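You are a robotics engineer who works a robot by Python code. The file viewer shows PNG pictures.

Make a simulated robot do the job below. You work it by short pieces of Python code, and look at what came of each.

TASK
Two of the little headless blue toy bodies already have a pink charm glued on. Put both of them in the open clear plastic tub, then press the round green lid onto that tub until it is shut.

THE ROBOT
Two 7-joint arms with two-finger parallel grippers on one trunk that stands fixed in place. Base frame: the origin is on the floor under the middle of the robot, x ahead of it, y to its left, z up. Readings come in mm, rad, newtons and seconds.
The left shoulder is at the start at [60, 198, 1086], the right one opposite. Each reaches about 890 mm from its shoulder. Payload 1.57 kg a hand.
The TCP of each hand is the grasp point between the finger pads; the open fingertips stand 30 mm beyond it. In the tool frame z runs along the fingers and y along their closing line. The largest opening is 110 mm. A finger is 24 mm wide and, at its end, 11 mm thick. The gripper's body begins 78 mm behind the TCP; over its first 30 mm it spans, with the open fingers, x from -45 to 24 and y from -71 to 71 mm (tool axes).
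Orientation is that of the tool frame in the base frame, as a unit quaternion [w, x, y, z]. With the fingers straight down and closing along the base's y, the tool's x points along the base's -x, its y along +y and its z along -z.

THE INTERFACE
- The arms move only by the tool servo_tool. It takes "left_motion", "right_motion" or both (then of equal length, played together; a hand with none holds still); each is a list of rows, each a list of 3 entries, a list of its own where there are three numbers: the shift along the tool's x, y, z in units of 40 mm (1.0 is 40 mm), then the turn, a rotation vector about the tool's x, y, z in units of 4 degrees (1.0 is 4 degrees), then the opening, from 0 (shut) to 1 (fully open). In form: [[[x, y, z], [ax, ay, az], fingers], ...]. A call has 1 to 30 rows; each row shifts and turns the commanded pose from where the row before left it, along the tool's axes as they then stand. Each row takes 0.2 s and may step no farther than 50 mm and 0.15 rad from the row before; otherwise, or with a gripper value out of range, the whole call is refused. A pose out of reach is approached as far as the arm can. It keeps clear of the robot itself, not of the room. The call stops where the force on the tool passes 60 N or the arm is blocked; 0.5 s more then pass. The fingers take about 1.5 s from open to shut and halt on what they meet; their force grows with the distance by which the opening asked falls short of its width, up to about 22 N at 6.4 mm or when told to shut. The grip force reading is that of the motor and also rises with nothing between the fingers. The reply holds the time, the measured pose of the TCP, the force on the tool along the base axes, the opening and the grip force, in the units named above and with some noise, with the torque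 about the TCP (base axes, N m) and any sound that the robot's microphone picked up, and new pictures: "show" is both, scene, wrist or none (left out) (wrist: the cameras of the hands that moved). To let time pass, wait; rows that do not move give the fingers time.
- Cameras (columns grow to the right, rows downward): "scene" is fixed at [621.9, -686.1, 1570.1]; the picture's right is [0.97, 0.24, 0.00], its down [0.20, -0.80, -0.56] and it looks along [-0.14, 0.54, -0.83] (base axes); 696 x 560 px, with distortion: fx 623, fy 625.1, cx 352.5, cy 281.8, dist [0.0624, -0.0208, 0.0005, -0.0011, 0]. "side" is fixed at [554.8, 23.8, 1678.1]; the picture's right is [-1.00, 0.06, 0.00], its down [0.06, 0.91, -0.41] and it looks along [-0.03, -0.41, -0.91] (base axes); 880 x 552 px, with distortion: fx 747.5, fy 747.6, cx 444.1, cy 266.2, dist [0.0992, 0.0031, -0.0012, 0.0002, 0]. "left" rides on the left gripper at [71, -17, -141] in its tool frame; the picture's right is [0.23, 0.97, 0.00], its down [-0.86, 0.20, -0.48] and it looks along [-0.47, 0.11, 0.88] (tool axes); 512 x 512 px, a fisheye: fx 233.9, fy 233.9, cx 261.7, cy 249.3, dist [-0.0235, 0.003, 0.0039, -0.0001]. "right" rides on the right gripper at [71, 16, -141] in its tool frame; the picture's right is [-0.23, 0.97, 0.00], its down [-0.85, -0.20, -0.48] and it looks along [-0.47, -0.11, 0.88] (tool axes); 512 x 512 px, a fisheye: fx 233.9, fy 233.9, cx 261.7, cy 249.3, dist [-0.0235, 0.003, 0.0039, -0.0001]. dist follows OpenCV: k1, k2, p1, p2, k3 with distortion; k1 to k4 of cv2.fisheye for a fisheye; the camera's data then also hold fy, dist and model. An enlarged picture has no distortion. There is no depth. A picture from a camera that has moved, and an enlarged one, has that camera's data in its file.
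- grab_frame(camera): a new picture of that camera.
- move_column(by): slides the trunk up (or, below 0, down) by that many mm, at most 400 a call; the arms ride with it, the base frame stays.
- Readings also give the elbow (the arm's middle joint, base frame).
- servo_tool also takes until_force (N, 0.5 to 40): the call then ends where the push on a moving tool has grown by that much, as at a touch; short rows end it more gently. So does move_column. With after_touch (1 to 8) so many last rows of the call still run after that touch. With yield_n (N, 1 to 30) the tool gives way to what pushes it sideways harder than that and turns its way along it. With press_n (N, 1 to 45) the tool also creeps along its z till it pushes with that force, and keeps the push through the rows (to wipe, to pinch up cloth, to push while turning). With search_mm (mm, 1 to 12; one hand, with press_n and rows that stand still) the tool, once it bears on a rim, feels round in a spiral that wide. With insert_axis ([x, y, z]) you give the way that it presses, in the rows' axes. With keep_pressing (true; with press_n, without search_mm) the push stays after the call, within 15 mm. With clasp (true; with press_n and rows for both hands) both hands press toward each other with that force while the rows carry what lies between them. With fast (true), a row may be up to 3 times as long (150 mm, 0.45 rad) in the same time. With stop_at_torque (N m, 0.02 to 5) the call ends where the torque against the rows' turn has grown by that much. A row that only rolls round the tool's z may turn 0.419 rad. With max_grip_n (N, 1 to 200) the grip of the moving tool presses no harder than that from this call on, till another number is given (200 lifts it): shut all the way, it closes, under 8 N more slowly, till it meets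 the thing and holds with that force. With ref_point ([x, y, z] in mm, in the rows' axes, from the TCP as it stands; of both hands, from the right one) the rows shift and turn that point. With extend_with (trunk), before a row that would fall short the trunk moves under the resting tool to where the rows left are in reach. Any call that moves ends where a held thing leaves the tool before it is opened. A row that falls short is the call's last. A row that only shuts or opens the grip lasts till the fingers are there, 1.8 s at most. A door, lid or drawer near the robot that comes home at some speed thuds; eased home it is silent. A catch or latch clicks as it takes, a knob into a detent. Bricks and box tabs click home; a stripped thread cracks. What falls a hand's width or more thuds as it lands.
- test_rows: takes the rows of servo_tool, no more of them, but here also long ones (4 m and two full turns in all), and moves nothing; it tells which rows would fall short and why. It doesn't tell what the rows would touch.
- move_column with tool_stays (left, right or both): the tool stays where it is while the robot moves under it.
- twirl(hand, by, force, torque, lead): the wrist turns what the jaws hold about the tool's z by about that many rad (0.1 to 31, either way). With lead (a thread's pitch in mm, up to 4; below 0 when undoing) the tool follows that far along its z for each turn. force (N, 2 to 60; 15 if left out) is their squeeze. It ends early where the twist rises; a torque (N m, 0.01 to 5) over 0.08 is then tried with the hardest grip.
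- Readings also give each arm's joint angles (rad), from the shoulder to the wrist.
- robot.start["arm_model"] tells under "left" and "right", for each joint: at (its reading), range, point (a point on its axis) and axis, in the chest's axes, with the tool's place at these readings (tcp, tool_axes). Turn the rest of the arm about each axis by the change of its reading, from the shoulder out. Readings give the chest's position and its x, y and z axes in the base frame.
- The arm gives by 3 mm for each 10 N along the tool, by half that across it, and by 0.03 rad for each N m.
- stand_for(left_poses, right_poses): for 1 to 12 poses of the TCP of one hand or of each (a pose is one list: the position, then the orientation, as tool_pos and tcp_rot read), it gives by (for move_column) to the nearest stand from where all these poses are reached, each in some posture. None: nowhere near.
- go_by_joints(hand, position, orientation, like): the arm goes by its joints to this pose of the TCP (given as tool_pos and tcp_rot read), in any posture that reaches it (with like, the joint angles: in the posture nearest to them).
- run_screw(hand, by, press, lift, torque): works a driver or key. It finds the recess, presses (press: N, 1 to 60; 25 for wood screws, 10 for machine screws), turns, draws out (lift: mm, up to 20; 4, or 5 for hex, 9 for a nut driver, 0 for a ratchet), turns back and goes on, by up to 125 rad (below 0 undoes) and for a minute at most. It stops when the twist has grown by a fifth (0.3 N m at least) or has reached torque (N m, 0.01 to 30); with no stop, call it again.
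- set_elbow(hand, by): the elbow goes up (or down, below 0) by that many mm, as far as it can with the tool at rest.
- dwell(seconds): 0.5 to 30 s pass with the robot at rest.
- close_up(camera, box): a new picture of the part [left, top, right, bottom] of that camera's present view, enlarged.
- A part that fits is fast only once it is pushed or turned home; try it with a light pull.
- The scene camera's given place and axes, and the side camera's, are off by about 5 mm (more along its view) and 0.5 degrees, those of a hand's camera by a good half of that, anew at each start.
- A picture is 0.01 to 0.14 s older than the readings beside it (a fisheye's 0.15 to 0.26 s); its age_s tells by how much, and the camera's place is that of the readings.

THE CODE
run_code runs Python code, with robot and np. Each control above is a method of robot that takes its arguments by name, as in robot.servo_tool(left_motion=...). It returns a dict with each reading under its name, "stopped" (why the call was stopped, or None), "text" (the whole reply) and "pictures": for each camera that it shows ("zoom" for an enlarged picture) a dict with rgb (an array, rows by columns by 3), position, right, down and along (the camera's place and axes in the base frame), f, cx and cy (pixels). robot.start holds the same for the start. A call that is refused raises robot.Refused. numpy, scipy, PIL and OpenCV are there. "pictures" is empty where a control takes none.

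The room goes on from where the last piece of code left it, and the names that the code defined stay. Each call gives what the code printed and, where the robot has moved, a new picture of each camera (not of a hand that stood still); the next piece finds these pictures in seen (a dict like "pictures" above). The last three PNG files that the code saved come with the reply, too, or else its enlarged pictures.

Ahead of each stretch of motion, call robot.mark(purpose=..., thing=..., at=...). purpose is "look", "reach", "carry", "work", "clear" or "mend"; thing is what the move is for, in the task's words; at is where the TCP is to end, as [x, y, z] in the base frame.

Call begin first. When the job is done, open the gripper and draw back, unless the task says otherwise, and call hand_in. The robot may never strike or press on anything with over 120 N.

Request:
begin()

```text
The code runs in /workdir/runs/start0.
clock: 0.0
left_tool_pos: [462.5, -8.0, 1047.9]
left_tcp_rot: [0.0, 0.001, 1.0, 0.0]
left_wrist_force: [-0.1, -0.7, 0.6]
left_moment: [-0.01, -0.02, 0.05]
left_opening: 109.9
left_finger_force: 0.0
left_joint angles: [-0.794, 0.483, -0.276, 1.621, -0.183, 1.239, 0.614]
left_elbow: [187.8, 176.1, 1367.4]
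right_tool_pos: [290.7, -359.8, 1089.0]
right_tcp_rot: [-0.002, 0.0, 1.0, 0.0]
right_wrist_force: [-0.2, -0.2, -0.1]
right_moment: [0.01, -0.02, -0.03]
right_opening: 110.0
right_finger_force: 0.1
right_joint angles: [1.002, -0.527, 0.482, 2.138, -0.063, 1.29, -0.545]
right_elbow: [7.3, -186.2, 1389.6]
trunk travel left (down, up): [-534.0, 56.0]
chest position: [1.2, -1.1, 1085.6]
chest axes: [[1.0, 0.0, -0.001], [0.0, 1.0, 0.0006], [0.001, -0.0006, 1.0]]
at 0 s; pictures: scene, right, left, side
```

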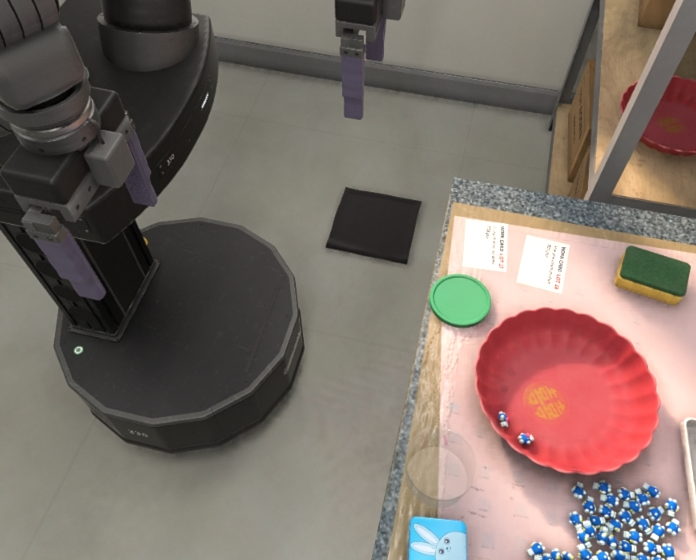

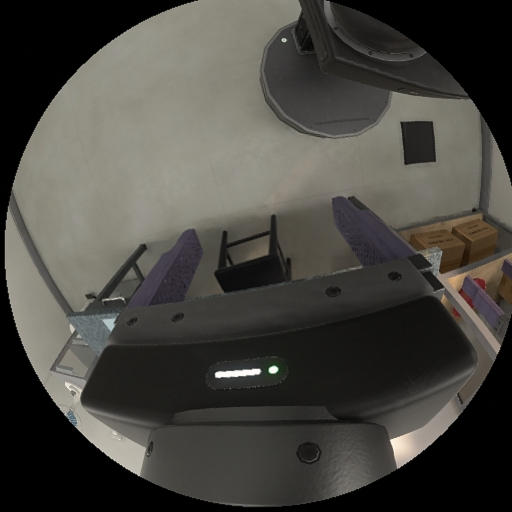

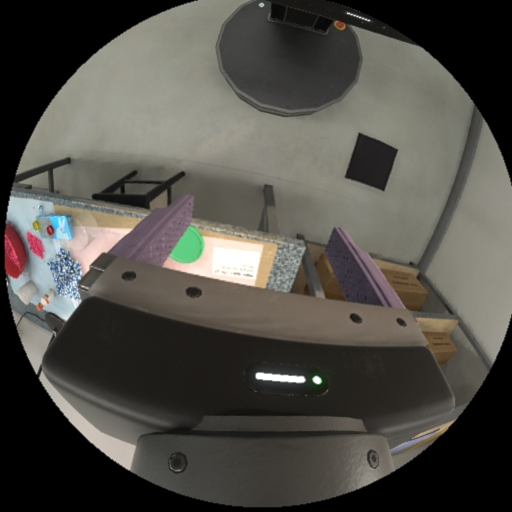

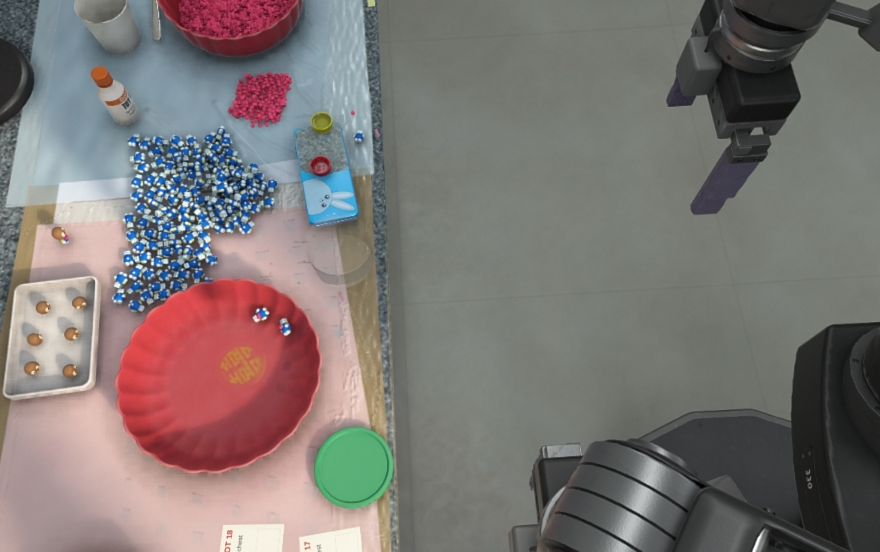

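```python
import os
print(os.getcwd())
print(robot.start.keys())
print(robot.start['arm_model'])
for k,v in robot.start['pictures'].items():
    print(k,{a:b for a,b in v.items() if a!='rgb'})
z1=robot.close_up(camera='side',box=[225,280,325,360])
z2=robot.close_up(camera='scene',box=[470,385,570,465])
z3=robot.close_up(camera='side',box=[280,90,400,300])
print({a:b for a,b in z1['pictures']['zoom'].items() if a!='rgb'}, z1['pictures']['zoom']['rgb'].shape)
```

```text
/workdir/runs/start0
dict_keys(['stopped', 'text', 'clock', 'left_tool_pos', 'left_tcp_rot', 'left_wrist_force', 'left_moment', 'left_opening', 'left_finger_force', 'left_joint angles', 'left_elbow', 'right_tool_pos', 'right_tcp_rot', 'right_wrist_force', 'right_moment', 'right_opening', 'right_finger_force', 'right_joint angles', 'right_elbow', 'trunk travel left (down, up)', 'chest position', 'chest axes', 'pictures', 'arm_model'])
{'left': {'at': [-0.7943, 0.48363, -0.27524, 1.62228, -0.18256, 1.23883, 0.61348], 'range': [[-2.25147, 2.25147], [-1.46608, 2.05949], [-2.56563, 2.56563], [0.03491, 2.56563], [-2.86234, 2.86234], [-1.41372, 1.41372], [-3.00197, 3.00197]], 'point': [[59.1, 144.0, -150.4], [59.0, 199.1, 0.2], [89.0, 198.4, 87.6], [187.6, 177.1, 281.5], [283.7, 117.5, 280.3], [459.9, -6.6, 206.4], [460.0, -6.6, 136.4]], 'axis': [[-0.0009, 0.3435, 0.9392], [0.7136, 0.6582, -0.24], [-0.3249, 0.0074, -0.9457], [0.5181, 0.838, -0.1715], [-0.7735, 0.5445, 0.3244], [0.5757, 0.8176, 0.0002], [-0.0014, 0.0007, 1.0]], 'slides': [False, False, False, False, False, False, False], 'tcp': [460.2, -6.7, -36.6], 'tool_axes': [[-1.0, -0.0001, -0.0014], [-0.0001, 1.0, -0.0007], [0.0014, -0.0007, -1.0]]}, 'right': {'at': [1.00182, -0.52622, 0.48101, 2.13838, -0.0637, 1.2905, -0.54384], 'range': [[-2.25147, 2.25147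], [-1.46608, 2.05949], [-2.56563, 2.56563], [0.03491, 2.56563], [-2.86234, 2.86234], [-1.41372, 1.41372], [-3.00197, 3.00197]], 'point': [[59.1, -142.9, -150.2], [59.0, -197.7, 0.4], [33.9, -188.4, 88.9], [4.3, -185.4, 305.4], [99.8, -245.8, 310.5], [287.2, -359.1, 247.7], [287.2, -359.1, 177.7]], 'axis': [[0.0009, 0.3423, -0.9396], [0.8423, 0.5062, 0.1852], [-0.2715, 0.1016, 0.9571], [0.5313, 0.845, 0.061], [0.8227, -0.4973, -0.2755], [0.5173, 0.8558, -0.0001], [0.0009, -0.0007, -1.0]], 'slides': [False, False, False, False, False, False, False], 'tcp': [287.4, -359.2, 4.7], 'tool_axes': [[-1.0, -0.0001, -0.0009], [-0.0001, 1.0, -0.0007], [0.0009, -0.0007, -1.0]]}}
scene {'position': array([ 621.9, -686.1, 1570.1]), 'right': array([0.9699, 0.2433, 0.    ]), 'down': array([ 0.2018, -0.8045, -0.5586]), 'along': array([-0.1359,  0.5418, -0.8295]), 'f': 623.0, 'cx': 352.5, 'cy': 281.8, 'fy': 625.1, 'dist': array([ 0.0624, -0.0208,  0.0005, -0.0011,  0.    ]), 'model': 'radial', 'age_s': 0.064}
right {'position': array([ 218.9, -342.1, 1228.6]), 'right': array([0.2275, 0.9738, 0.0013]), 'down': array([ 0.855 , -0.2004,  0.4784]), 'along': array([ 0.4661, -0.1077, -0.8782]), 'f': 233.9, 'cx': 261.7, 'cy': 249.3, 'fy': 233.9, 'dist': array([-0.0235,  0.003 ,  0.0039, -0.0001]), 'model': 'fisheye', 'age_s': 0.236}
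left {'position': array([ 393.1,  -25.4, 1188.8]), 'right': array([-2.273e-01,  9.738e-01,  2.000e-04]), 'down': array([0.855 , 0.1995, 0.4786]), 'along': array([ 0.4661,  0.109 , -0.878 ]), 'f': 233.9, 'cx': 261.7, 'cy': 249.3, 'fy': 233.9, 'dist': array([-0.0235,  0.003 ,  0.0039, -0.0001]), 'model': 'fisheye', 'age_s': 0.177}
side {'position': array([ 554.8,   23.8, 1678.1]), 'right': array([-0.998 ,  0.0638,  0.    ]), 'down': array([ 0.058 ,  0.9084, -0.414 ]), 'along': array([-0.0264, -0.4132, -0.9103]), 'f': 747.5, 'cx': 444.1, 'cy': 266.2, 'fy': 747.6, 'dist': array([ 0.0992,  0.0031, -0.0012,  0.0002,  0.    ]), 'model': 'radial', 'age_s': 0.093}
{'position': array([ 554.8,   23.8, 1678.1]), 'right': array([-0.998 ,  0.0638,  0.    ]), 'down': array([ 0.058 ,  0.9084, -0.414 ]), 'along': array([-0.0264, -0.4132, -0.9103]), 'f': 5138.0, 'cx': 1594.7, 'cy': -94.5, 'age_s': 0.093} (548, 880, 3)
at 0 s; pictures: 002_zoom.png, 003_zoom.png, 004_zoom.png
```

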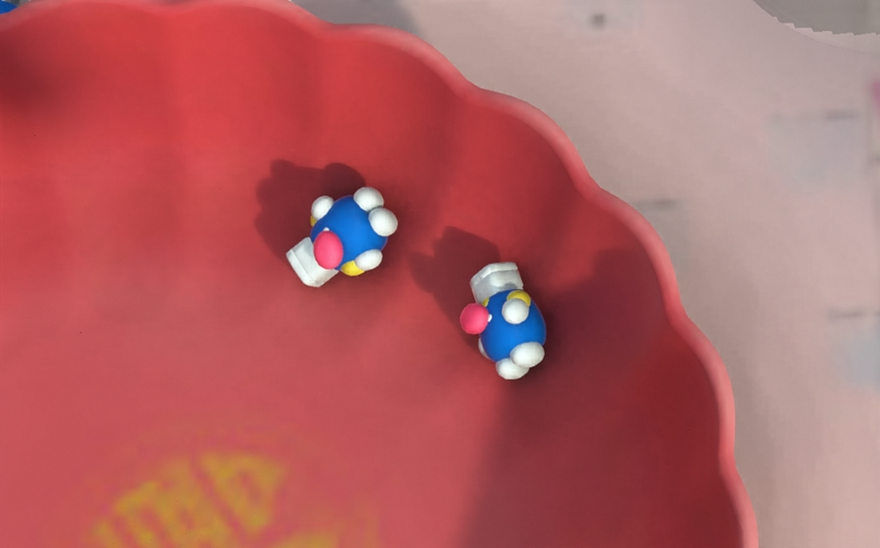

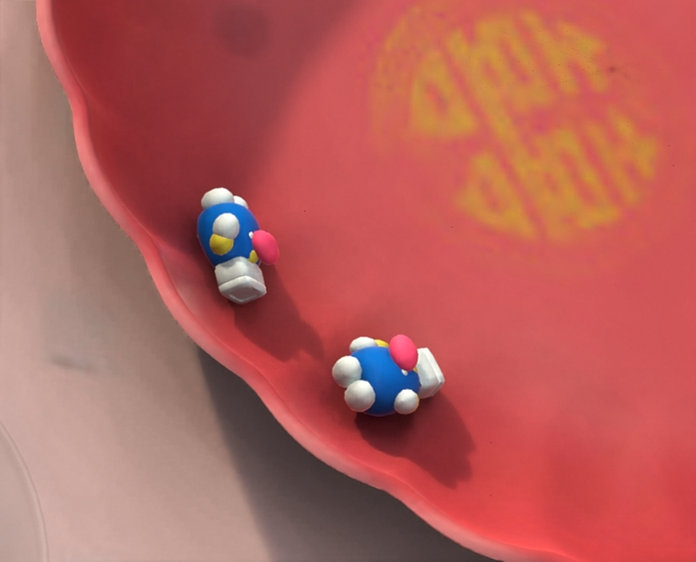

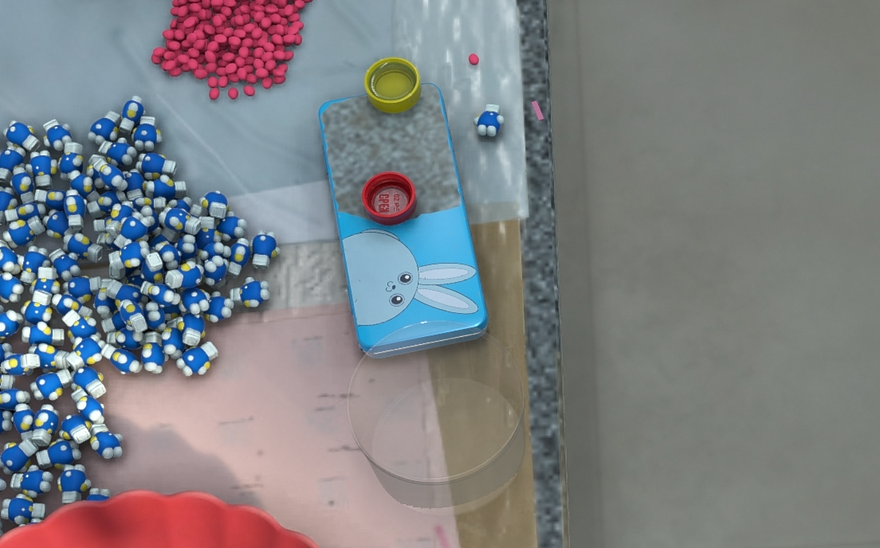

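```python
from PIL import Image
Z={}
def zoom(name,cam,box,save=True):
    r=robot.close_up(camera=cam,box=box)['pictures']['zoom']
    Z[name]=r
    if save: Image.fromarray(r['rgb']).save(name+'.png')
    return r
Z['b_side']=z1['pictures']['zoom'];Z['b_scene']=z2['pictures']['zoom']
zoom('tub_side','side',[295,210,390,295])
zoom('tub_scene','scene',[395,420,485,515])
zoom('head','side',[0,200,130,410])
```

```text
at 0 s; pictures: tub_side.png, tub_scene.png, head.png
```

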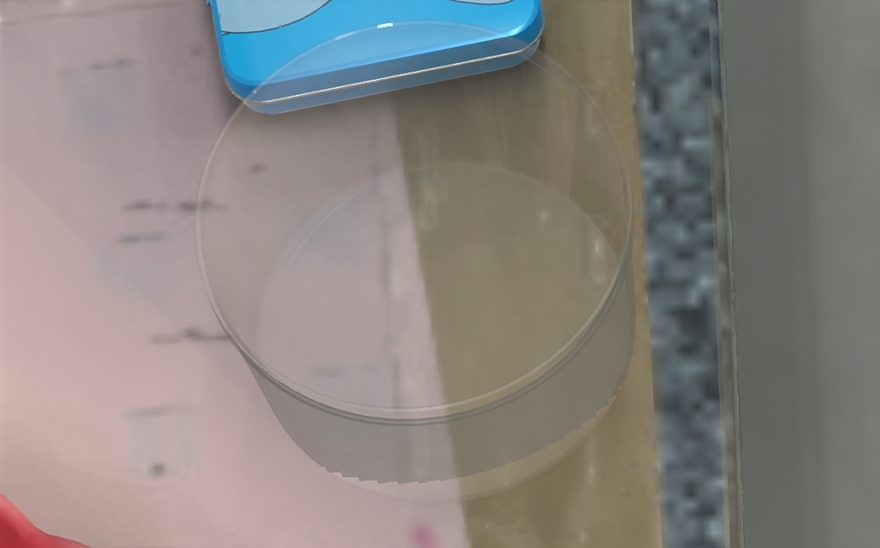

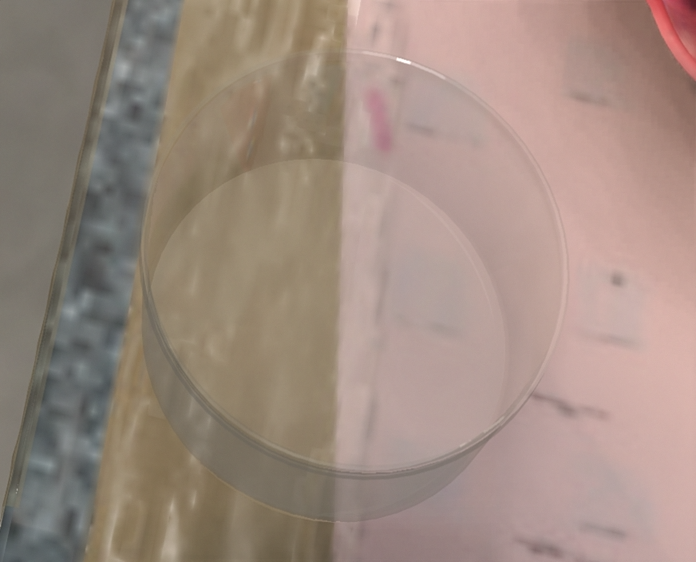

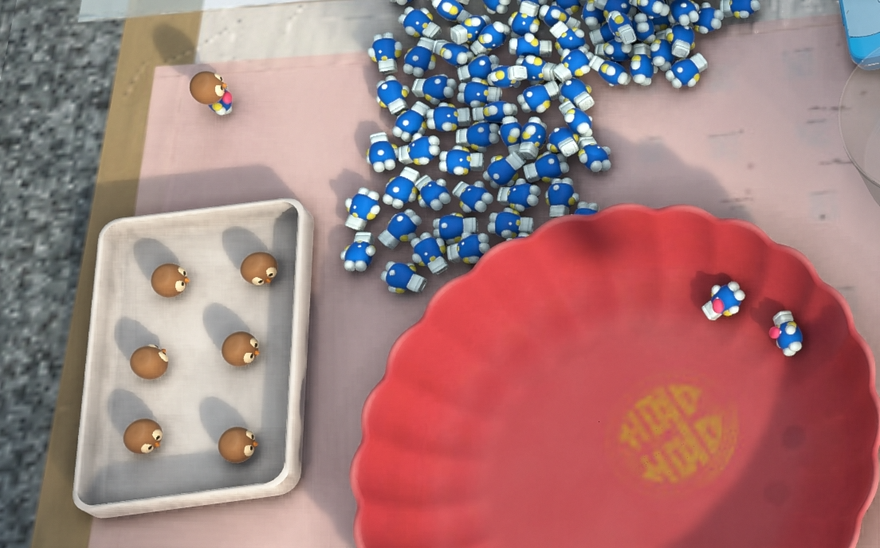

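```python
zoom('lid_side','side',[300,418,410,515])
zoom('lid_scene','scene',[415,260,505,340])
zoom('cards','scene',[455,205,585,305])
```

```text
at 0 s; pictures: lid_side.png, lid_scene.png, cards.png
```

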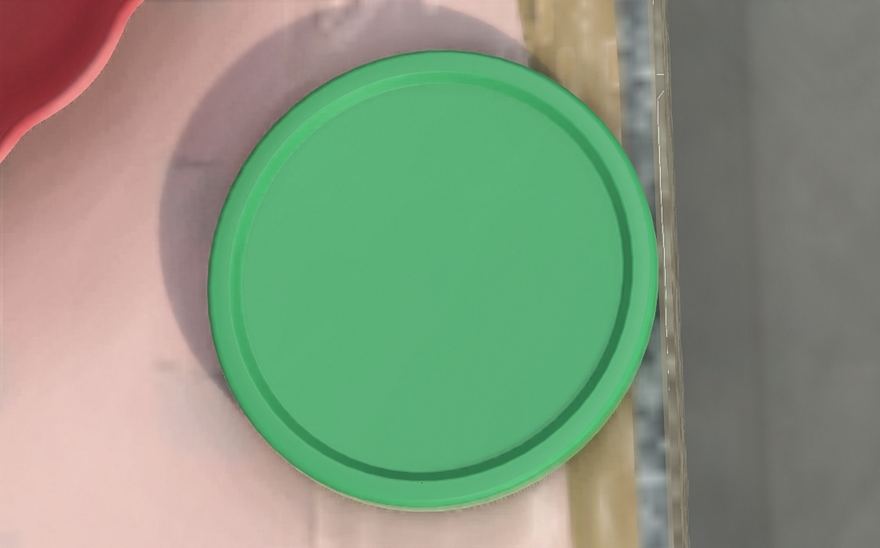

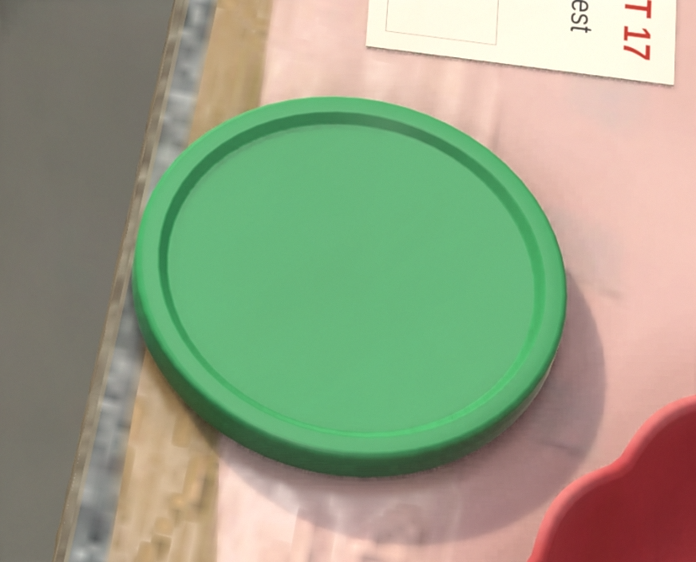

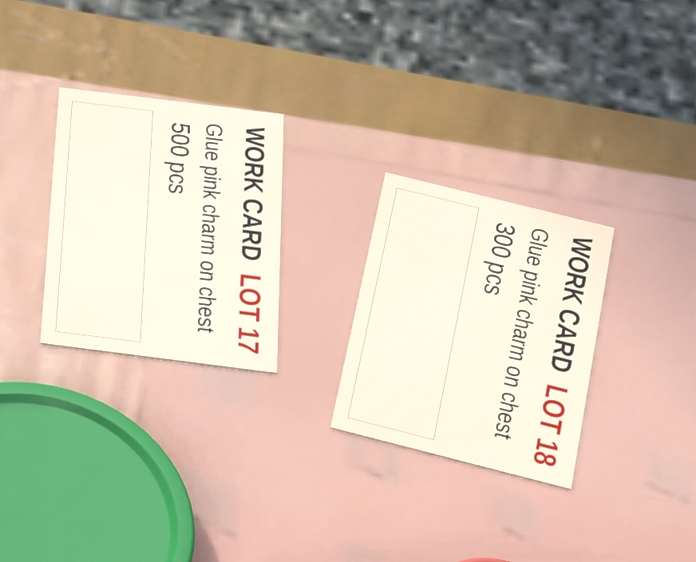

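```python
import cv2
from scipy.spatial.transform import Rotation as Rot
from scipy.optimize import least_squares
np.set_printoptions(precision=2,suppress=True,linewidth=160)
def camR(c): return np.array([c['right'],c['down'],c['along']])
def ray(c,u,v):
    K=np.array([[c['f'],0,c['cx']],[0,c.get('fy',c['f']),c['cy']],[0,0,1.]])
    p=np.array([[[u,v]]],float)
    if c.get('model')=='fisheye': x=cv2.fisheye.undistortPoints(p,K,np.array(c['dist'],float))[0,0]
    elif c.get('model')=='radial': x=cv2.undistortPoints(p,K,np.array(c['dist'],float))[0,0]
    else: x=np.array([(u-c['cx'])/c['f'],(v-c['cy'])/c['f']])
    d=camR(c).T@np.array([x[0],x[1],1.]); return np.array(c['position'],float),d/np.linalg.norm(d)
def proj(c,P):
    P=np.atleast_2d(np.array(P,float)); X=(P-c['position'])@camR(c).T
    K=np.array([[c['f'],0,c['cx']],[0,c.get('fy',c['f']),c['cy']],[0,0,1.]])
    if c.get('model')=='fisheye': return cv2.fisheye.projectPoints(X[None],np.zeros(3),np.zeros(3),K,np.array(c['dist'],float))[0][0]
    if c.get('model')=='radial': return cv2.projectPoints(X,np.zeros(3),np.zeros(3),K,np.array(c['dist'],float))[0][:,0]
    return X[:,:2]/X[:,2:]*c['f']+[c['cx'],c['cy']]
def tri(*obs):
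    A=np.zeros((3,3));b=np.zeros(3);rs=[]
    for c,u,v in obs:
        o,d=ray(c,u,v);M=np.eye(3)-np.outer(d,d);A+=M;b+=M@o;rs.append((o,M))
    P=np.linalg.solve(A,b); return P,[round(float(np.linalg.norm(M@(P-o))),2) for o,M in rs]
def onz(c,u,v,z):
    o,d=ray(c,u,v); return o+d*(z-o[2])/d[2]
bs,bc=Z['b_side'],Z['b_scene']
for n,a,b in [('A charm',(328,249),(403,352)),('A body',(349,233),(383,380)),('A foot1',(368,200),(359,396)),('A foot2',(383,222),(346,371)),('A hand1',(322,208),(406,402)),('A hand2',(369,260),(362,348)),('A neck',(311,263),(428,372)),
  ('B charm',(474,318),(264,247)),('B body',(513,326),(228,236)),('B hand',(515,311),(226,226)),('B foot1',(527,355),(217,201)),('B neck',(497,281),(241,282))]:
    print(n,*tri((bs,*a),(bc,*b)))
ts,tc=Z['tub_side'],Z['tub_scene']
print('dot',*tri((ts,157,469),(tc,618,280)))
print('lid c',*tri((Z['lid_side'],432,276),(Z['lid_scene'],351,274)))
print('tub rim c',*tri((ts,415,219),(tc,355,262)))
print('tub bot c',*tri((ts,443,332),(tc,325,340)))
S=robot.start['pictures']
print('card',*tri((S['side'],283,524),(Z['cards'],331,427)))
print('card',*tri((S['side'],360,527),(Z['cards'],41,343)))
print('emblem',*tri((Z['head'],670,433),(bc,520,125)))
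```

```text
A charm [ 775.73 -337.81  756.99] [1.4, 1.4]
A body [ 773.1  -342.55  752.66] [1.63, 1.63]
A foot1 [ 768.73 -348.    755.48] [1.32, 1.32]
A foot2 [ 765.85 -343.45  755.04] [1.38, 1.38]
A hand1 [ 777.55 -346.96  755.37] [1.36, 1.36]
A hand2 [ 768.89 -336.9   752.26] [1.37, 1.37]
A neck [ 781.31 -337.85  750.15] [2.17, 2.17]
B charm [ 747.73 -322.45  755.72] [1.36, 1.36]
B body [ 740.8  -321.06  753.82] [1.5, 1.5]
B hand [ 739.3  -321.81  759.87] [1.5, 1.5]
B foot1 [ 737.8  -314.71  754.7 ] [1.45, 1.45]
B neck [ 744.09 -330.18  754.43] [1.64, 1.64]
dot [ 727.96 -389.28  741.49] [1.41, 1.41]
lid c [ 656.2  -139.47  747.53] [2.01, 2.01]
tub rim c [ 667.01 -417.95  794.72] [1.77, 1.77]
tub bot c [ 667.38 -417.84  740.29] [1.17, 1.17]
card [739.2  -81.39 740.63] [1.32, 1.32]
card [650.34 -71.45 739.82] [2.38, 2.38]
emblem [ 798.32 -278.2   743.26] [0.02, 0.02]
at 0 s; pictures: none, as the robot has not moved
```

```python
def fitcirc(pts):
    pts=np.array(pts)[:,:2]
    A=np.c_[2*pts,np.ones(len(pts))];s=np.linalg.lstsq(A,(pts**2).sum(1),rcond=None)[0]
    r=np.sqrt(s[2]+s[0]**2+s[1]**2);return s[:2],round(r,2),round(np.std(np.linalg.norm(pts-s[:2],axis=1)),2)
rim_s=[(196,225),(210,155),(250,92),(385,21),(540,50),(600,115),(633,205),(610,295),(540,374),(420,415),(300,393),(220,315)]
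rim_c=[(141,255),(160,170),(230,85),(340,49),(403,58),(500,120),(555,200),(569,270),(545,370),(480,443),(370,475),(260,450),(175,365)]
for z in (790,795,800):
    print(z,fitcirc([onz(ts,*p,z) for p in rim_s]),fitcirc([onz(tc,*p,z) for p in rim_c]))
def greenmask(c):
    im=c['rgb'].astype(int);return ((im[...,1]-im[...,0]>25)&(im[...,1]-im[...,2]>8)).astype(np.uint8)
def contour(m):
    cs,_=cv2.findContours(m,cv2.RETR_EXTERNAL,cv2.CHAIN_APPROX_NONE);return max(cs,key=cv2.contourArea)[:,0]
for n in ('lid_side','lid_scene'):
    c=Z[n];ct=contour(greenmask(c))[::10]
    for z in (744,748): print(n,z,fitcirc([onz(c,*p,z) for p in ct]))
zoom('pl_side','side',[105,265,335,485]);zoom('pl_scene','scene',[465,295,670,485])
def redmask(c):
    im=c['rgb'].astype(float);return ((im[...,0]>1.55*im[...,1])&(im[...,0]>70)).astype(np.uint8)
for z in (770,780,790,800):
  for n in ('pl_side','pl_scene'):
    c=Z[n];ct=contour(redmask(c))[::10]
    print(n,z,fitcirc([onz(c,*p,z) for p in ct]))
```

```text
790 (array([ 666.14, -421.54]), np.float64(44.91), np.float64(0.52)) (array([ 668.8 , -414.99]), np.float64(44.87), np.float64(0.48))
795 (array([ 665.51, -419.03]), np.float64(44.65), np.float64(0.52)) (array([ 668.5 , -416.73]), np.float64(44.58), np.float64(0.48))
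800 (array([ 664.88, -416.53]), np.float64(44.4), np.float64(0.52)) (array([ 668.19, -418.47]), np.float64(44.29), np.float64(0.48))
lid_side 744 (array([ 654.23, -140.45]), np.float64(48.02), np.float64(0.19))
lid_side 748 (array([ 653.8 , -139.75]), np.float64(47.81), np.float64(0.19))
lid_scene 744 (array([ 657.52, -137.94]), np.float64(48.59), np.float64(0.86))
lid_scene 748 (array([ 657.34, -140.59]), np.float64(48.35), np.float64(0.85))
pl_side 770 (array([ 815.41, -265.3 ]), np.float64(123.62), np.float64(0.97))
pl_scene 770 (array([ 817.54, -256.65]), np.float64(123.74), np.float64(1.04))
pl_side 780 (array([ 812.54, -262.11]), np.float64(122.26), np.float64(0.96))
pl_scene 780 (array([ 815.1 , -262.02]), np.float64(122.19), np.float64(1.02))
pl_side 790 (array([ 809.67, -258.93]), np.float64(120.9), np.float64(0.95))
pl_scene 790 (array([ 812.65, -267.39]), np.float64(120.64), np.float64(1.01))
pl_side 800 (array([ 806.8 , -255.74]), np.float64(119.54), np.float64(0.94))
pl_scene 800 (array([ 810.21, -272.76]), np.float64(119.1), np.float64(1.0))
at 0 s; pictures: pl_side.png, pl_scene.png
```

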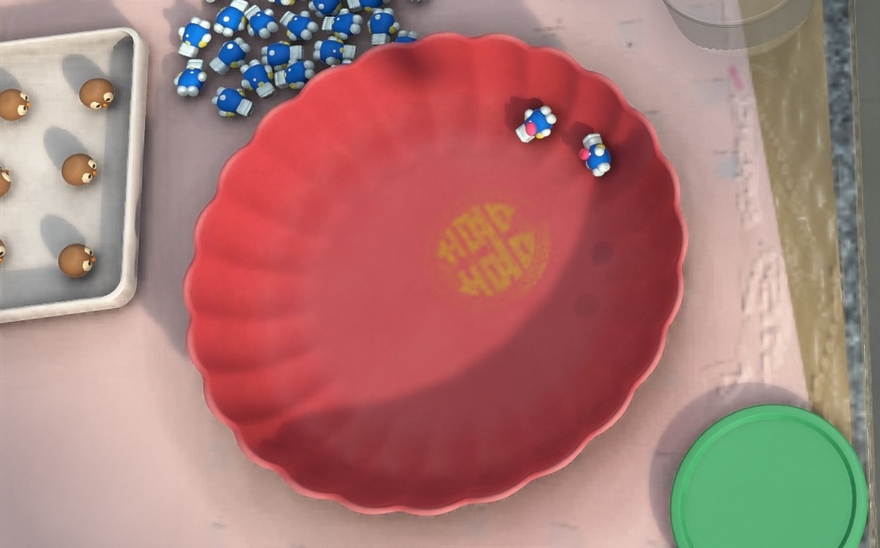

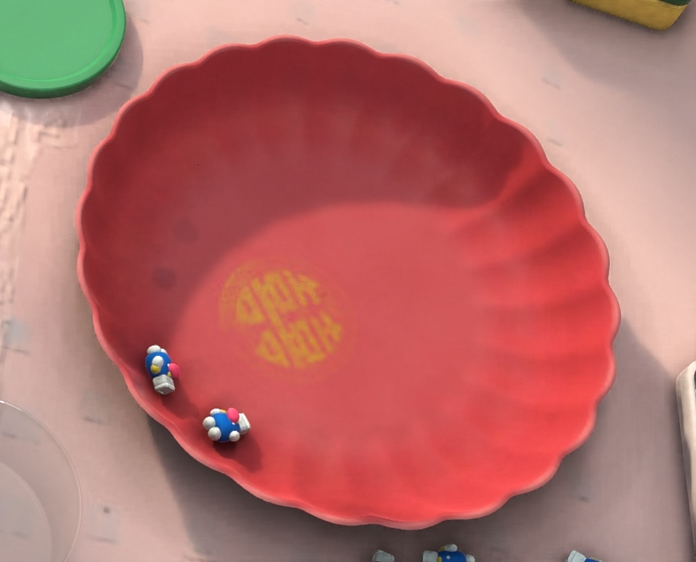

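```python
zoom('fl_scene','scene',[310,10,420,130])
zoom('fr_side','side',[650,60,810,230])
zoom('fr_scene','scene',[0,110,180,310])
```

```text
at 0 s; pictures: fl_scene.png, fr_side.png, fr_scene.png
```

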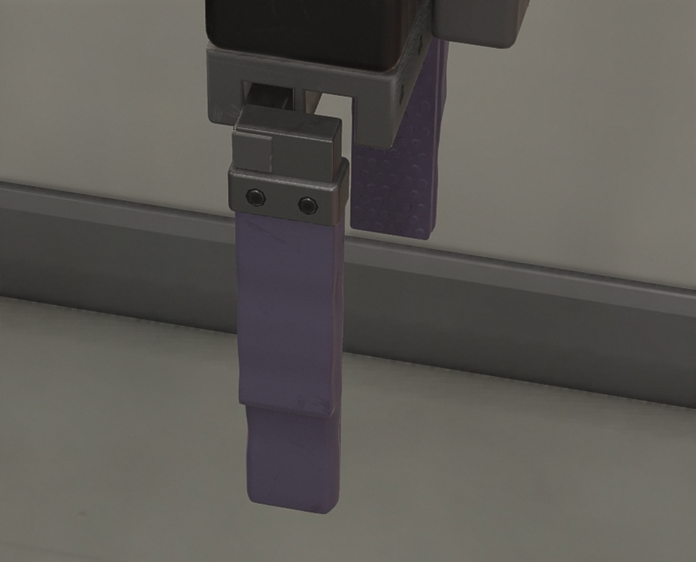

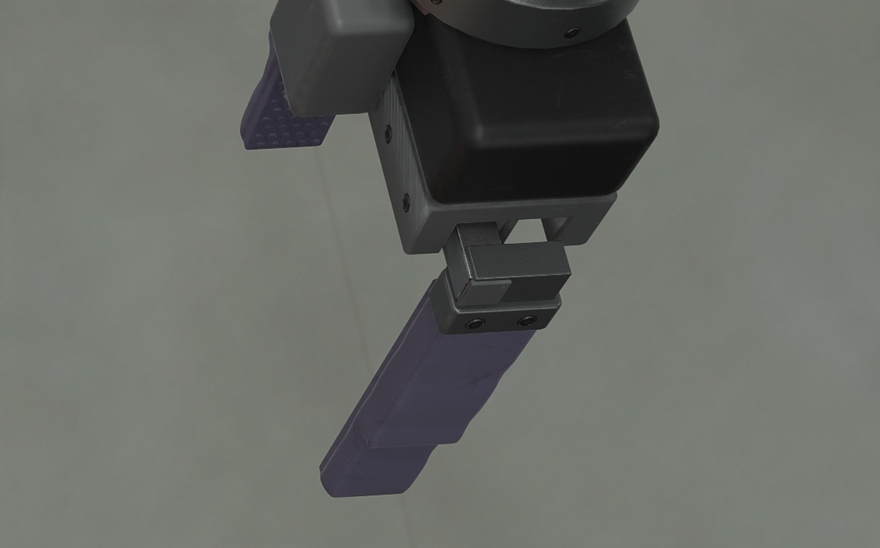

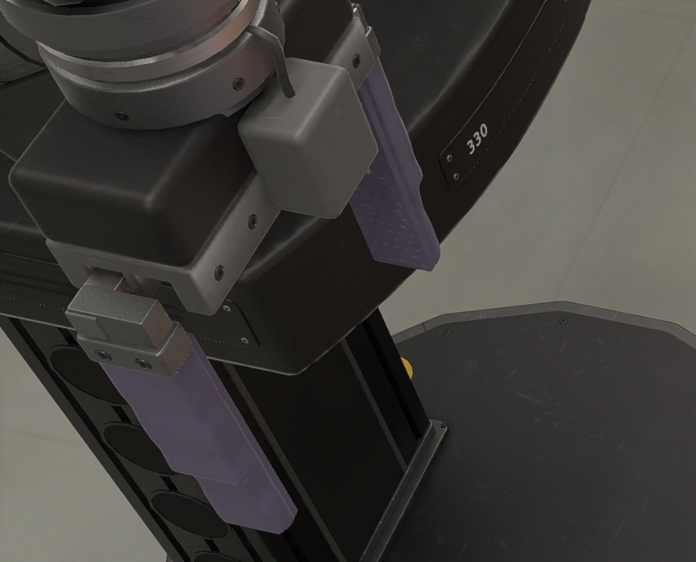

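```python
zoom('f1','right',[120,210,230,320])
zoom('f2','right',[320,180,430,290])
zoom('pile','side',[105,115,285,315])
```

```text
at 0 s; pictures: f1.png, f2.png, pile.png
```

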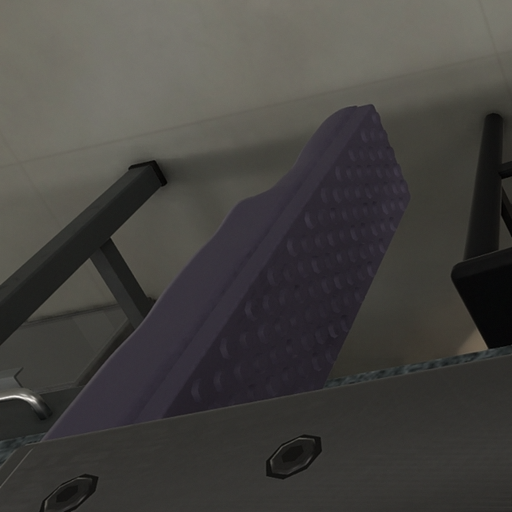

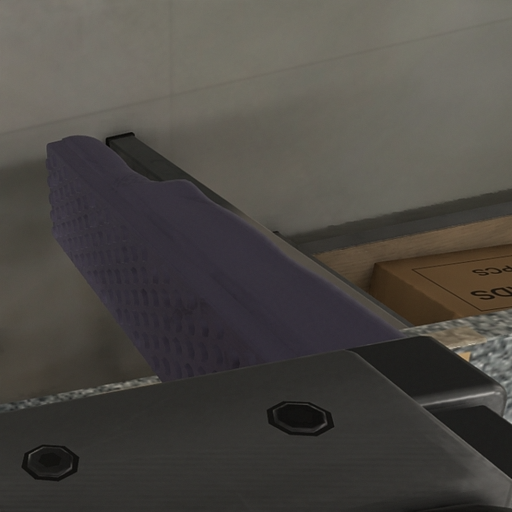

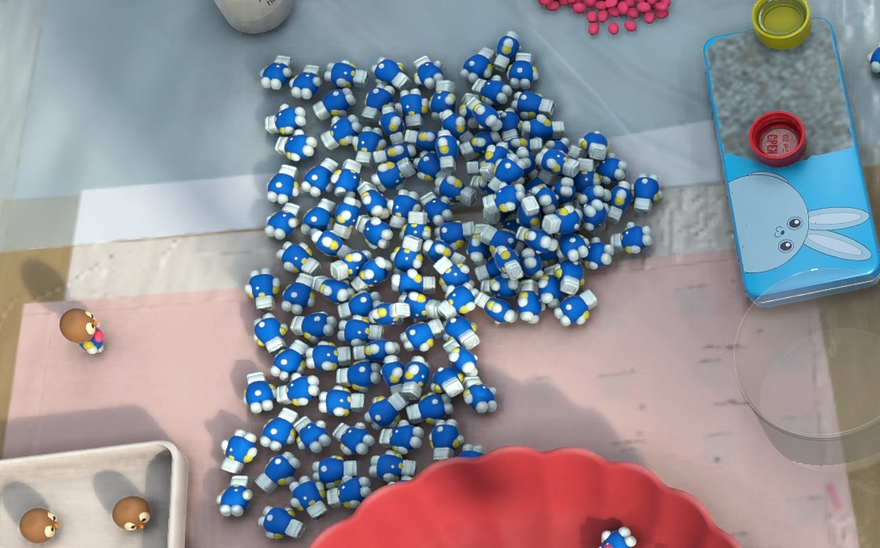

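```python
AM=robot.start['arm_model']['right']
def fk(q,AM=AM):
    R=np.eye(3);t=np.zeros(3);pts=[]
    for i in range(7):
        p=np.array(AM['point'][i]);a=np.array(AM['axis'][i]);a=a/np.linalg.norm(a)
        pts.append(R@p+t)
        Ri=Rot.from_rotvec(a*(q[i]-AM['at'][i])).as_matrix()
        t=R@(p-Ri@p)+t;R=R@Ri
    return R@np.array(AM['tcp'])+t,R@np.array(AM['tool_axes']).T,pts
for e in (0.035,0.2,0.4,0.6,0.8,1.0):
    q=list(AM['at']);q[3]=e;_,_,p=fk(q);print(e,np.linalg.norm(p[5]-p[1]))
ps,pc=Z['pl_side'],Z['pl_scene']
C=np.array([813.8,-262])
def rep(n,P): print(n,P[0],P[1],'r',np.linalg.norm(P[0][:2]-C).round(1))
rep('spot',tri((ps,601,251),(pc,163,278)));rep('spot',tri((ps,587,305),(pc,184,231)))
# shadow edge profile by epipolar matching
def edge(c,us,v0,v1,sign):
    g=cv2.GaussianBlur(c['rgb'][...,0].astype(np.float32),(0,0),2);out=[]
    for u,a,b in zip(us,v0,v1):
        d=np.gradient(g[int(a):int(b),int(u)])*sign;out.append((u,int(a)+np.argmax(d)))
    return np.array(out)
us=np.arange(262,580,8);mid=np.interp(us,[262,300,350,420,480,530,560,580],[438,418,412,395,360,312,265,215])
es=edge(ps,us,mid-18,mid+18,-1)
uc=np.arange(175,530,3);mid=np.interp(uc,[175,200,250,300,350,420,480,510,530],[335,285,240,212,202,205,210,195,175])
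ec=edge(pc,uc,mid-18,mid+18,1)
off=np.array([3.,0,0])
for u,v in es:
    best=None
    pc2=dict(pc);pc2['position']=pc['position']-off
    uu=np.arange(175,528,.5);vv=np.interp(uu,ec[:,0],ec[:,1])
    res=[tri((ps,u,v),(pc2,a,b)) for a,b in zip(uu,vv)]
    b=min(res,key=lambda r:r[1][0]);P=b[0]+off/2
    print(P,round(np.linalg.norm(P[:2]-C),1))
zoom('w_side','side',[235,290,310,350]);zoom('w_scene','scene',[480,398,555,462])
```

```text
0.035 644.1786193357599
0.2 647.0113343184888
0.4 644.5549191759881
0.6 635.6696049202701
0.8 620.4446537037809
1.0 599.0330821668927
spot [ 739.47 -272.58  745.64] [1.05, 1.05] r 75.1
spot [ 746.44 -244.82  744.64] [1.37, 1.37] r 69.5
[ 897.07 -182.57  764.99] 115.1
[ 902.45 -188.44  740.07] 115.2
[ 893.24 -189.94  756.16] 107.3
[ 891.25 -193.29  751.26] 103.5
[ 887.9  -195.69  750.51] 99.4
[ 885.01 -197.07  747.81] 96.4
[ 881.7  -198.66  746.37] 92.9
[ 877.88 -199.5   745.96] 89.5
[ 874.31 -199.95  745.1 ] 86.7
[ 870.32 -200.6   745.51] 83.5
[ 866.63 -201.06  744.6 ] 80.6
[ 862.7  -201.28  744.74] 78.0
[ 859.27 -201.47  742.88] 75.7
[ 856.03 -201.74  740.73] 73.6
[ 851.44 -202.42  743.1 ] 70.5
[ 847.24 -203.    743.81] 67.8
[ 843.51 -203.37  743.27] 65.7
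[ 839.51 -204.03  743.69] 63.4
[ 835.71 -205.8   743.64] 60.3
[ 831.91 -206.71  743.  ] 58.2
[ 828.   -208.4   743.29] 55.5
[ 824.09 -209.23  742.99] 53.8
[ 820.23 -210.49  743.01] 51.9
[ 816.56 -211.91  742.37] 50.2
[ 812.54 -213.62  742.63] 48.4
[ 808.83 -215.62  741.77] 46.6
[ 804.83 -218.68  742.72] 44.2
[ 800.95 -220.54  742.44] 43.4
[ 797.01 -223.31  742.63] 42.2
[ 793.   -226.01  743.06] 41.6
[ 788.9  -228.01  744.25] 42.1
[ 785.26 -231.11  743.26] 42.1
[ 781.65 -235.84  742.05] 41.4
[ 777.62 -239.98  743.01] 42.4
[ 773.37 -246.43  745.06] 43.3
[ 769.47 -248.95  744.48] 46.2
[ 766.02 -253.98  742.58] 48.4
[ 761.95 -260.84  743.49] 51.9
[ 758.02 -270.49  744.07] 56.4
[ 753.88 -275.83  744.95] 61.5
at 0 s; pictures: w_side.png, w_scene.png
```

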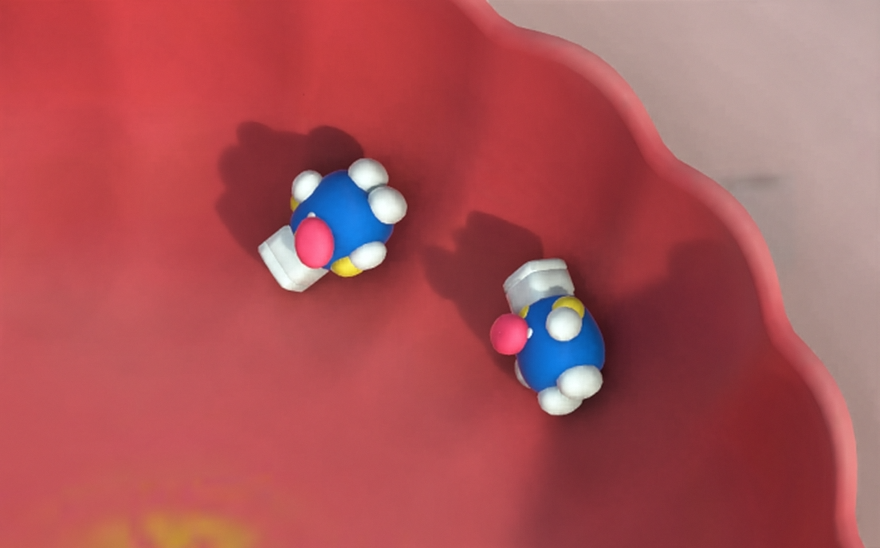

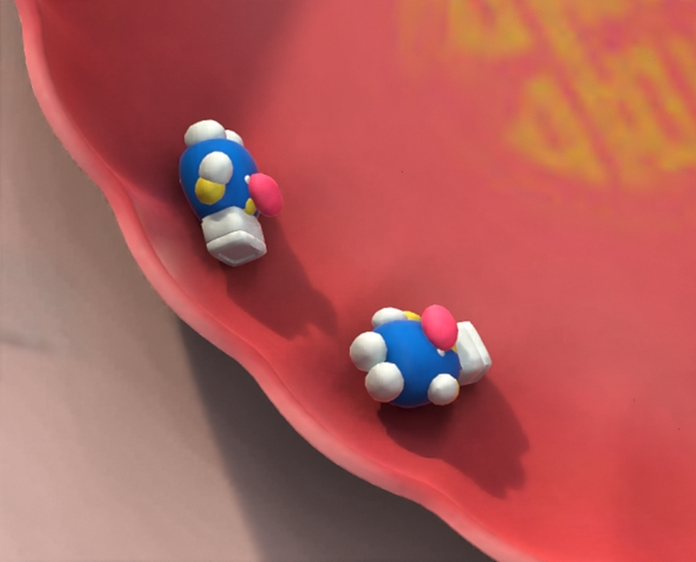

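```python
ws,wc=Z['w_side'],Z['w_scene']
F={}
for n,a,b in [('A charm',(314,243),(439,327)),('A body',(342,219),(413,364)),('A foot1',(368,177),(384,382)),('A foot2',(387,204),(368,350)),('A hand1',(307,186),(443,389)),('A hand2',(369,254),(389,322)),('A neck',(274,268),(481,346)),
  ('B charm',(509,334),(265,195)),('B body',(561,346),(218,180)),('B hand',(564,323),(216,168)),('B foot1',(580,382),(205,135)),('B foot2',(559,399),(225,143)),('B neck',(535,266),(238,250))]:
    F[n],e=tri((ws,*a),(wc,*b));print(n,F[n],e)
prof=np.array([[0,743],[60,743],[80,744.6],[87,745.3],[93,746.6],[96,748],[100,750],[104,752.5],[107,755.5],[115,765],[121,780],[123,780],[123.1,740],[999,740]])
def Rt(phi,th,psi=0):
    # tool y along azimuth phi, wrist leaning back by th about tool y, then psi about tool x
    R0=np.diag([-1.,1,-1])
    return Rot.from_euler('z',phi-90,degrees=True).as_matrix()@R0@Rot.from_euler('y',-th,degrees=True).as_matrix()@Rot.from_euler('x',psi,degrees=True).as_matrix()
def fpts(op):
    P=[]
    for s in(1,-1):
        for z,t in((30,11),(20,11),(10,11),(0,16),(-10,16),(-20,16),(-30,16)):
            for x in(-12,-6,0,6,12):
                for y in(0,t):P.append((x,s*(op/2+y),z))
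    return np.array(P,float)
def clear(p,R,op):
    W=p+fpts(op)@R.T;r=np.linalg.norm(W[:,:2]-C,axis=1);d=W[:,2]-np.interp(r,*prof.T);return d.min(),fpts(op)[d.argmin()]
sh=np.array([60,-199,1086.])
for nm,ctr,op,phis,ths,cps in(('A',F['A body'],26,(119,130),(30,34),('A hand1','A hand2','A body')),('B',F['B body']+[.7,-1.8,0],29,(110,118,125),(20,25),('B foot1','B foot2','B neck'))):
  for phi in phis:
    for th in ths:
      for psi in(-8,0,8):
        R=Rt(phi,th,psi)
        for xo in(6,):
            for d in np.arange(12,-5,-.25):
                p=ctr-R@np.array([xo,0,30-d])
                c,w=clear(p,R,op)
                if c>0.3:break
            wr=p-243*R[:,2]
            print(nm,phi,th,psi,xo,'depth',d,w,'wrist',np.linalg.norm(wr-sh).round(),np.linalg.norm((wr-sh)[:2]).round(),[(R.T@(F[k]-p)).round(1).tolist() for k in cps])
```

```text
A charm [ 775.81 -337.65  756.6 ] [1.39, 1.39]
A body [ 773.11 -342.74  752.41] [1.58, 1.58]
A foot1 [ 768.75 -347.84  755.3 ] [1.4, 1.4]
A foot2 [ 765.86 -343.43  755.43] [1.41, 1.41]
A hand1 [ 777.44 -346.89  755.6 ] [1.44, 1.44]
A hand2 [ 768.94 -337.01  752.6 ] [1.52, 1.52]
A neck [ 783.18 -336.56  750.52] [1.7, 1.7]
B charm [ 747.87 -322.38  755.48] [1.47, 1.47]
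B body [ 740.82 -320.82  753.51] [1.48, 1.48]
B hand [ 739.26 -321.85  759.99] [1.55, 1.55]
B foot1 [ 737.73 -314.62  755.08] [1.53, 1.53]
B foot2 [ 741.4  -313.56  751.49] [1.56, 1.56]
B neck [ 744.58 -332.43  755.69] [1.67, 1.67]
A 119 30 -8 6 depth -4.75 [ 12. -24.  30.] wrist 668.0 662.0 [[2.9, -5.4, 32.1], [6.7, 7.0, 35.1], [6.0, -0.0, 34.8]]
A 119 30 0 6 depth -4.75 [ 12. -24.  30.] wrist 638.0 632.0 [[2.9, -5.7, 32.9], [6.7, 7.0, 34.1], [6.0, -0.0, 34.8]]
A 119 30 8 6 depth -4.75 [ 12. -24.  30.] wrist 611.0 604.0 [[2.9, -5.9, 33.7], [6.7, 6.9, 33.2], [6.0, -0.0, 34.8]]
A 119 34 -8 6 depth -4.75 [ 12. -24.  10.] wrist 659.0 651.0 [[2.7, -5.4, 32.3], [6.6, 7.1, 35.1], [6.0, 0.0, 34.8]]
A 119 34 0 6 depth -4.75 [ 12. -24.  30.] wrist 629.0 621.0 [[2.7, -5.7, 33.1], [6.6, 7.0, 34.1], [6.0, -0.0, 34.8]]
A 119 34 8 6 depth -4.75 [ 12. -24.  30.] wrist 602.0 593.0 [[2.7, -5.9, 33.9], [6.6, 6.9, 33.1], [6.0, -0.0, 34.7]]
A 130 30 -8 6 depth -4.75 [ 12. -24.  30.] wrist 693.0 687.0 [[3.8, -5.6, 31.5], [5.5, 7.0, 35.8], [6.0, -0.0, 34.8]]
A 130 30 0 6 depth -4.75 [ 12. -24.  30.] wrist 659.0 652.0 [[3.8, -6.0, 32.3], [5.5, 7.1, 34.8], [6.0, -0.0, 34.8]]
A 130 30 8 6 depth -4.75 [ 12. -24.  30.] wrist 627.0 620.0 [[3.8, -6.2, 33.2], [5.5, 7.0, 33.8], [6.0, -0.0, 34.8]]
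A 130 34 -8 6 depth -4.75 [ 12. -24.  10.] wrist 687.0 679.0 [[3.7, -5.6, 31.7], [5.5, 7.0, 35.8], [6.0, 0.0, 34.7]]
A 130 34 0 6 depth -4.75 [ 12. -24.  30.] wrist 652.0 644.0 [[3.7, -6.0, 32.5], [5.5, 7.1, 34.9], [6.0, -0.0, 34.8]]
A 130 34 8 6 depth -4.75 [ 12. -24.  30.] wrist 620.0 611.0 [[3.7, -6.2, 33.3], [5.5, 7.0, 33.9], [6.0, 0.0, 34.8]]
B 110 20 -8 6 depth -4.75 [ 12.  -25.5  30. ] wrist 645.0 641.0 [[6.2, 9.0, 34.2], [3.9, 8.1, 38.8], [5.7, -9.9, 31.1]]
B 110 20 0 6 depth -4.75 [ 12.  -25.5  30. ] wrist 621.0 617.0 [[6.2, 8.8, 33.0], [3.9, 8.6, 37.7], [5.7, -10.3, 32.5]]
B 110 20 8 6 depth -4.75 [ 12.  -25.5  30. ] wrist 601.0 597.0 [[6.2, 8.5, 31.8], [3.9, 8.9, 36.5], [5.7, -10.5, 34.0]]
B 110 25 -8 6 depth -4.75 [ 12.  -25.5  30. ] wrist 628.0 623.0 [[6.1, 9.0, 34.2], [4.1, 8.0, 39.0], [5.5, -9.9, 31.2]]
B 110 25 0 6 depth -4.75 [ 12.  -25.5  30. ] wrist 604.0 599.0 [[6.1, 8.8, 33.0], [4.1, 8.6, 37.8], [5.5, -10.3, 32.6]]
B 110 25 8 6 depth -4.75 [ 12.  -25.5  30. ] wrist 584.0 578.0 [[6.1, 8.5, 31.8], [4.1, 8.9, 36.6], [5.5, -10.5, 34.0]]
B 118 20 -8 6 depth -4.75 [ 12.  -25.5  30. ] wrist 657.0 653.0 [[5.1, 8.9, 34.7], [2.8, 7.5, 39.2], [7.0, -9.6, 30.7]]
B 118 20 0 6 depth -4.75 [ 12.  -25.5  30. ] wrist 629.0 625.0 [[5.1, 8.8, 33.4], [2.8, 8.1, 38.1], [7.0, -10.1, 32.1]]
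B 118 20 8 6 depth -4.75 [ 12.  -25.5  30. ] wrist 604.0 600.0 [[5.1, 8.6, 32.2], [2.8, 8.4, 36.9], [7.0, -10.4, 33.5]]
B 118 25 -8 6 depth -4.75 [ 12.  -25.5  30. ] wrist 642.0 637.0 [[5.0, 8.9, 34.8], [3.1, 7.5, 39.4], [6.8, -9.6, 30.6]]
B 118 25 0 6 depth -4.75 [ 12.  -25.5  30. ] wrist 614.0 609.0 [[5.0, 8.8, 33.5], [3.1, 8.1, 38.3], [6.8, -10.1, 32.0]]
B 118 25 8 6 depth -4.75 [ 12.  -25.5  30. ] wrist 589.0 583.0 [[5.0, 8.6, 32.3], [3.1, 8.5, 37.2], [6.8, -10.4, 33.4]]
B 125 20 -8 6 depth -4.75 [ 12.  -25.5  30. ] wrist 668.0 664.0 [[4.1, 8.8, 35.0], [1.9, 6.9, 39.4], [8.2, -9.3, 30.3]]
B 125 20 0 6 depth -4.25 [ 12.  -25.5  30. ] wrist 637.0 633.0 [[4.1, 8.7, 33.3], [1.9, 7.5, 37.9], [8.2, -9.8, 31.1]]
B 125 20 8 6 depth -3.0 [12.  25.5 30. ] wrist 609.0 605.0 [[4.1, 8.5, 30.8], [1.9, 7.9, 35.6], [8.2, -10.1, 31.3]]
B 125 25 -8 6 depth -4.75 [ 12.  -25.5  30. ] wrist 656.0 651.0 [[4.0, 8.7, 35.2], [2.2, 6.9, 39.7], [7.9, -9.2, 30.1]]
B 125 25 0 6 depth -4.75 [ 12.  -25.5  30. ] wrist 624.0 619.0 [[4.0, 8.7, 34.0], [2.2, 7.5, 38.7], [7.9, -9.8, 31.5]]
B 125 25 8 6 depth -3.5 [12.  25.5 30. ] wrist 596.0 590.0 [[4.0, 8.5, 31.5], [2.2, 8.0, 36.4], [7.9, -10.2, 31.6]]
at 0 s; pictures: none, as the robot has not moved
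```

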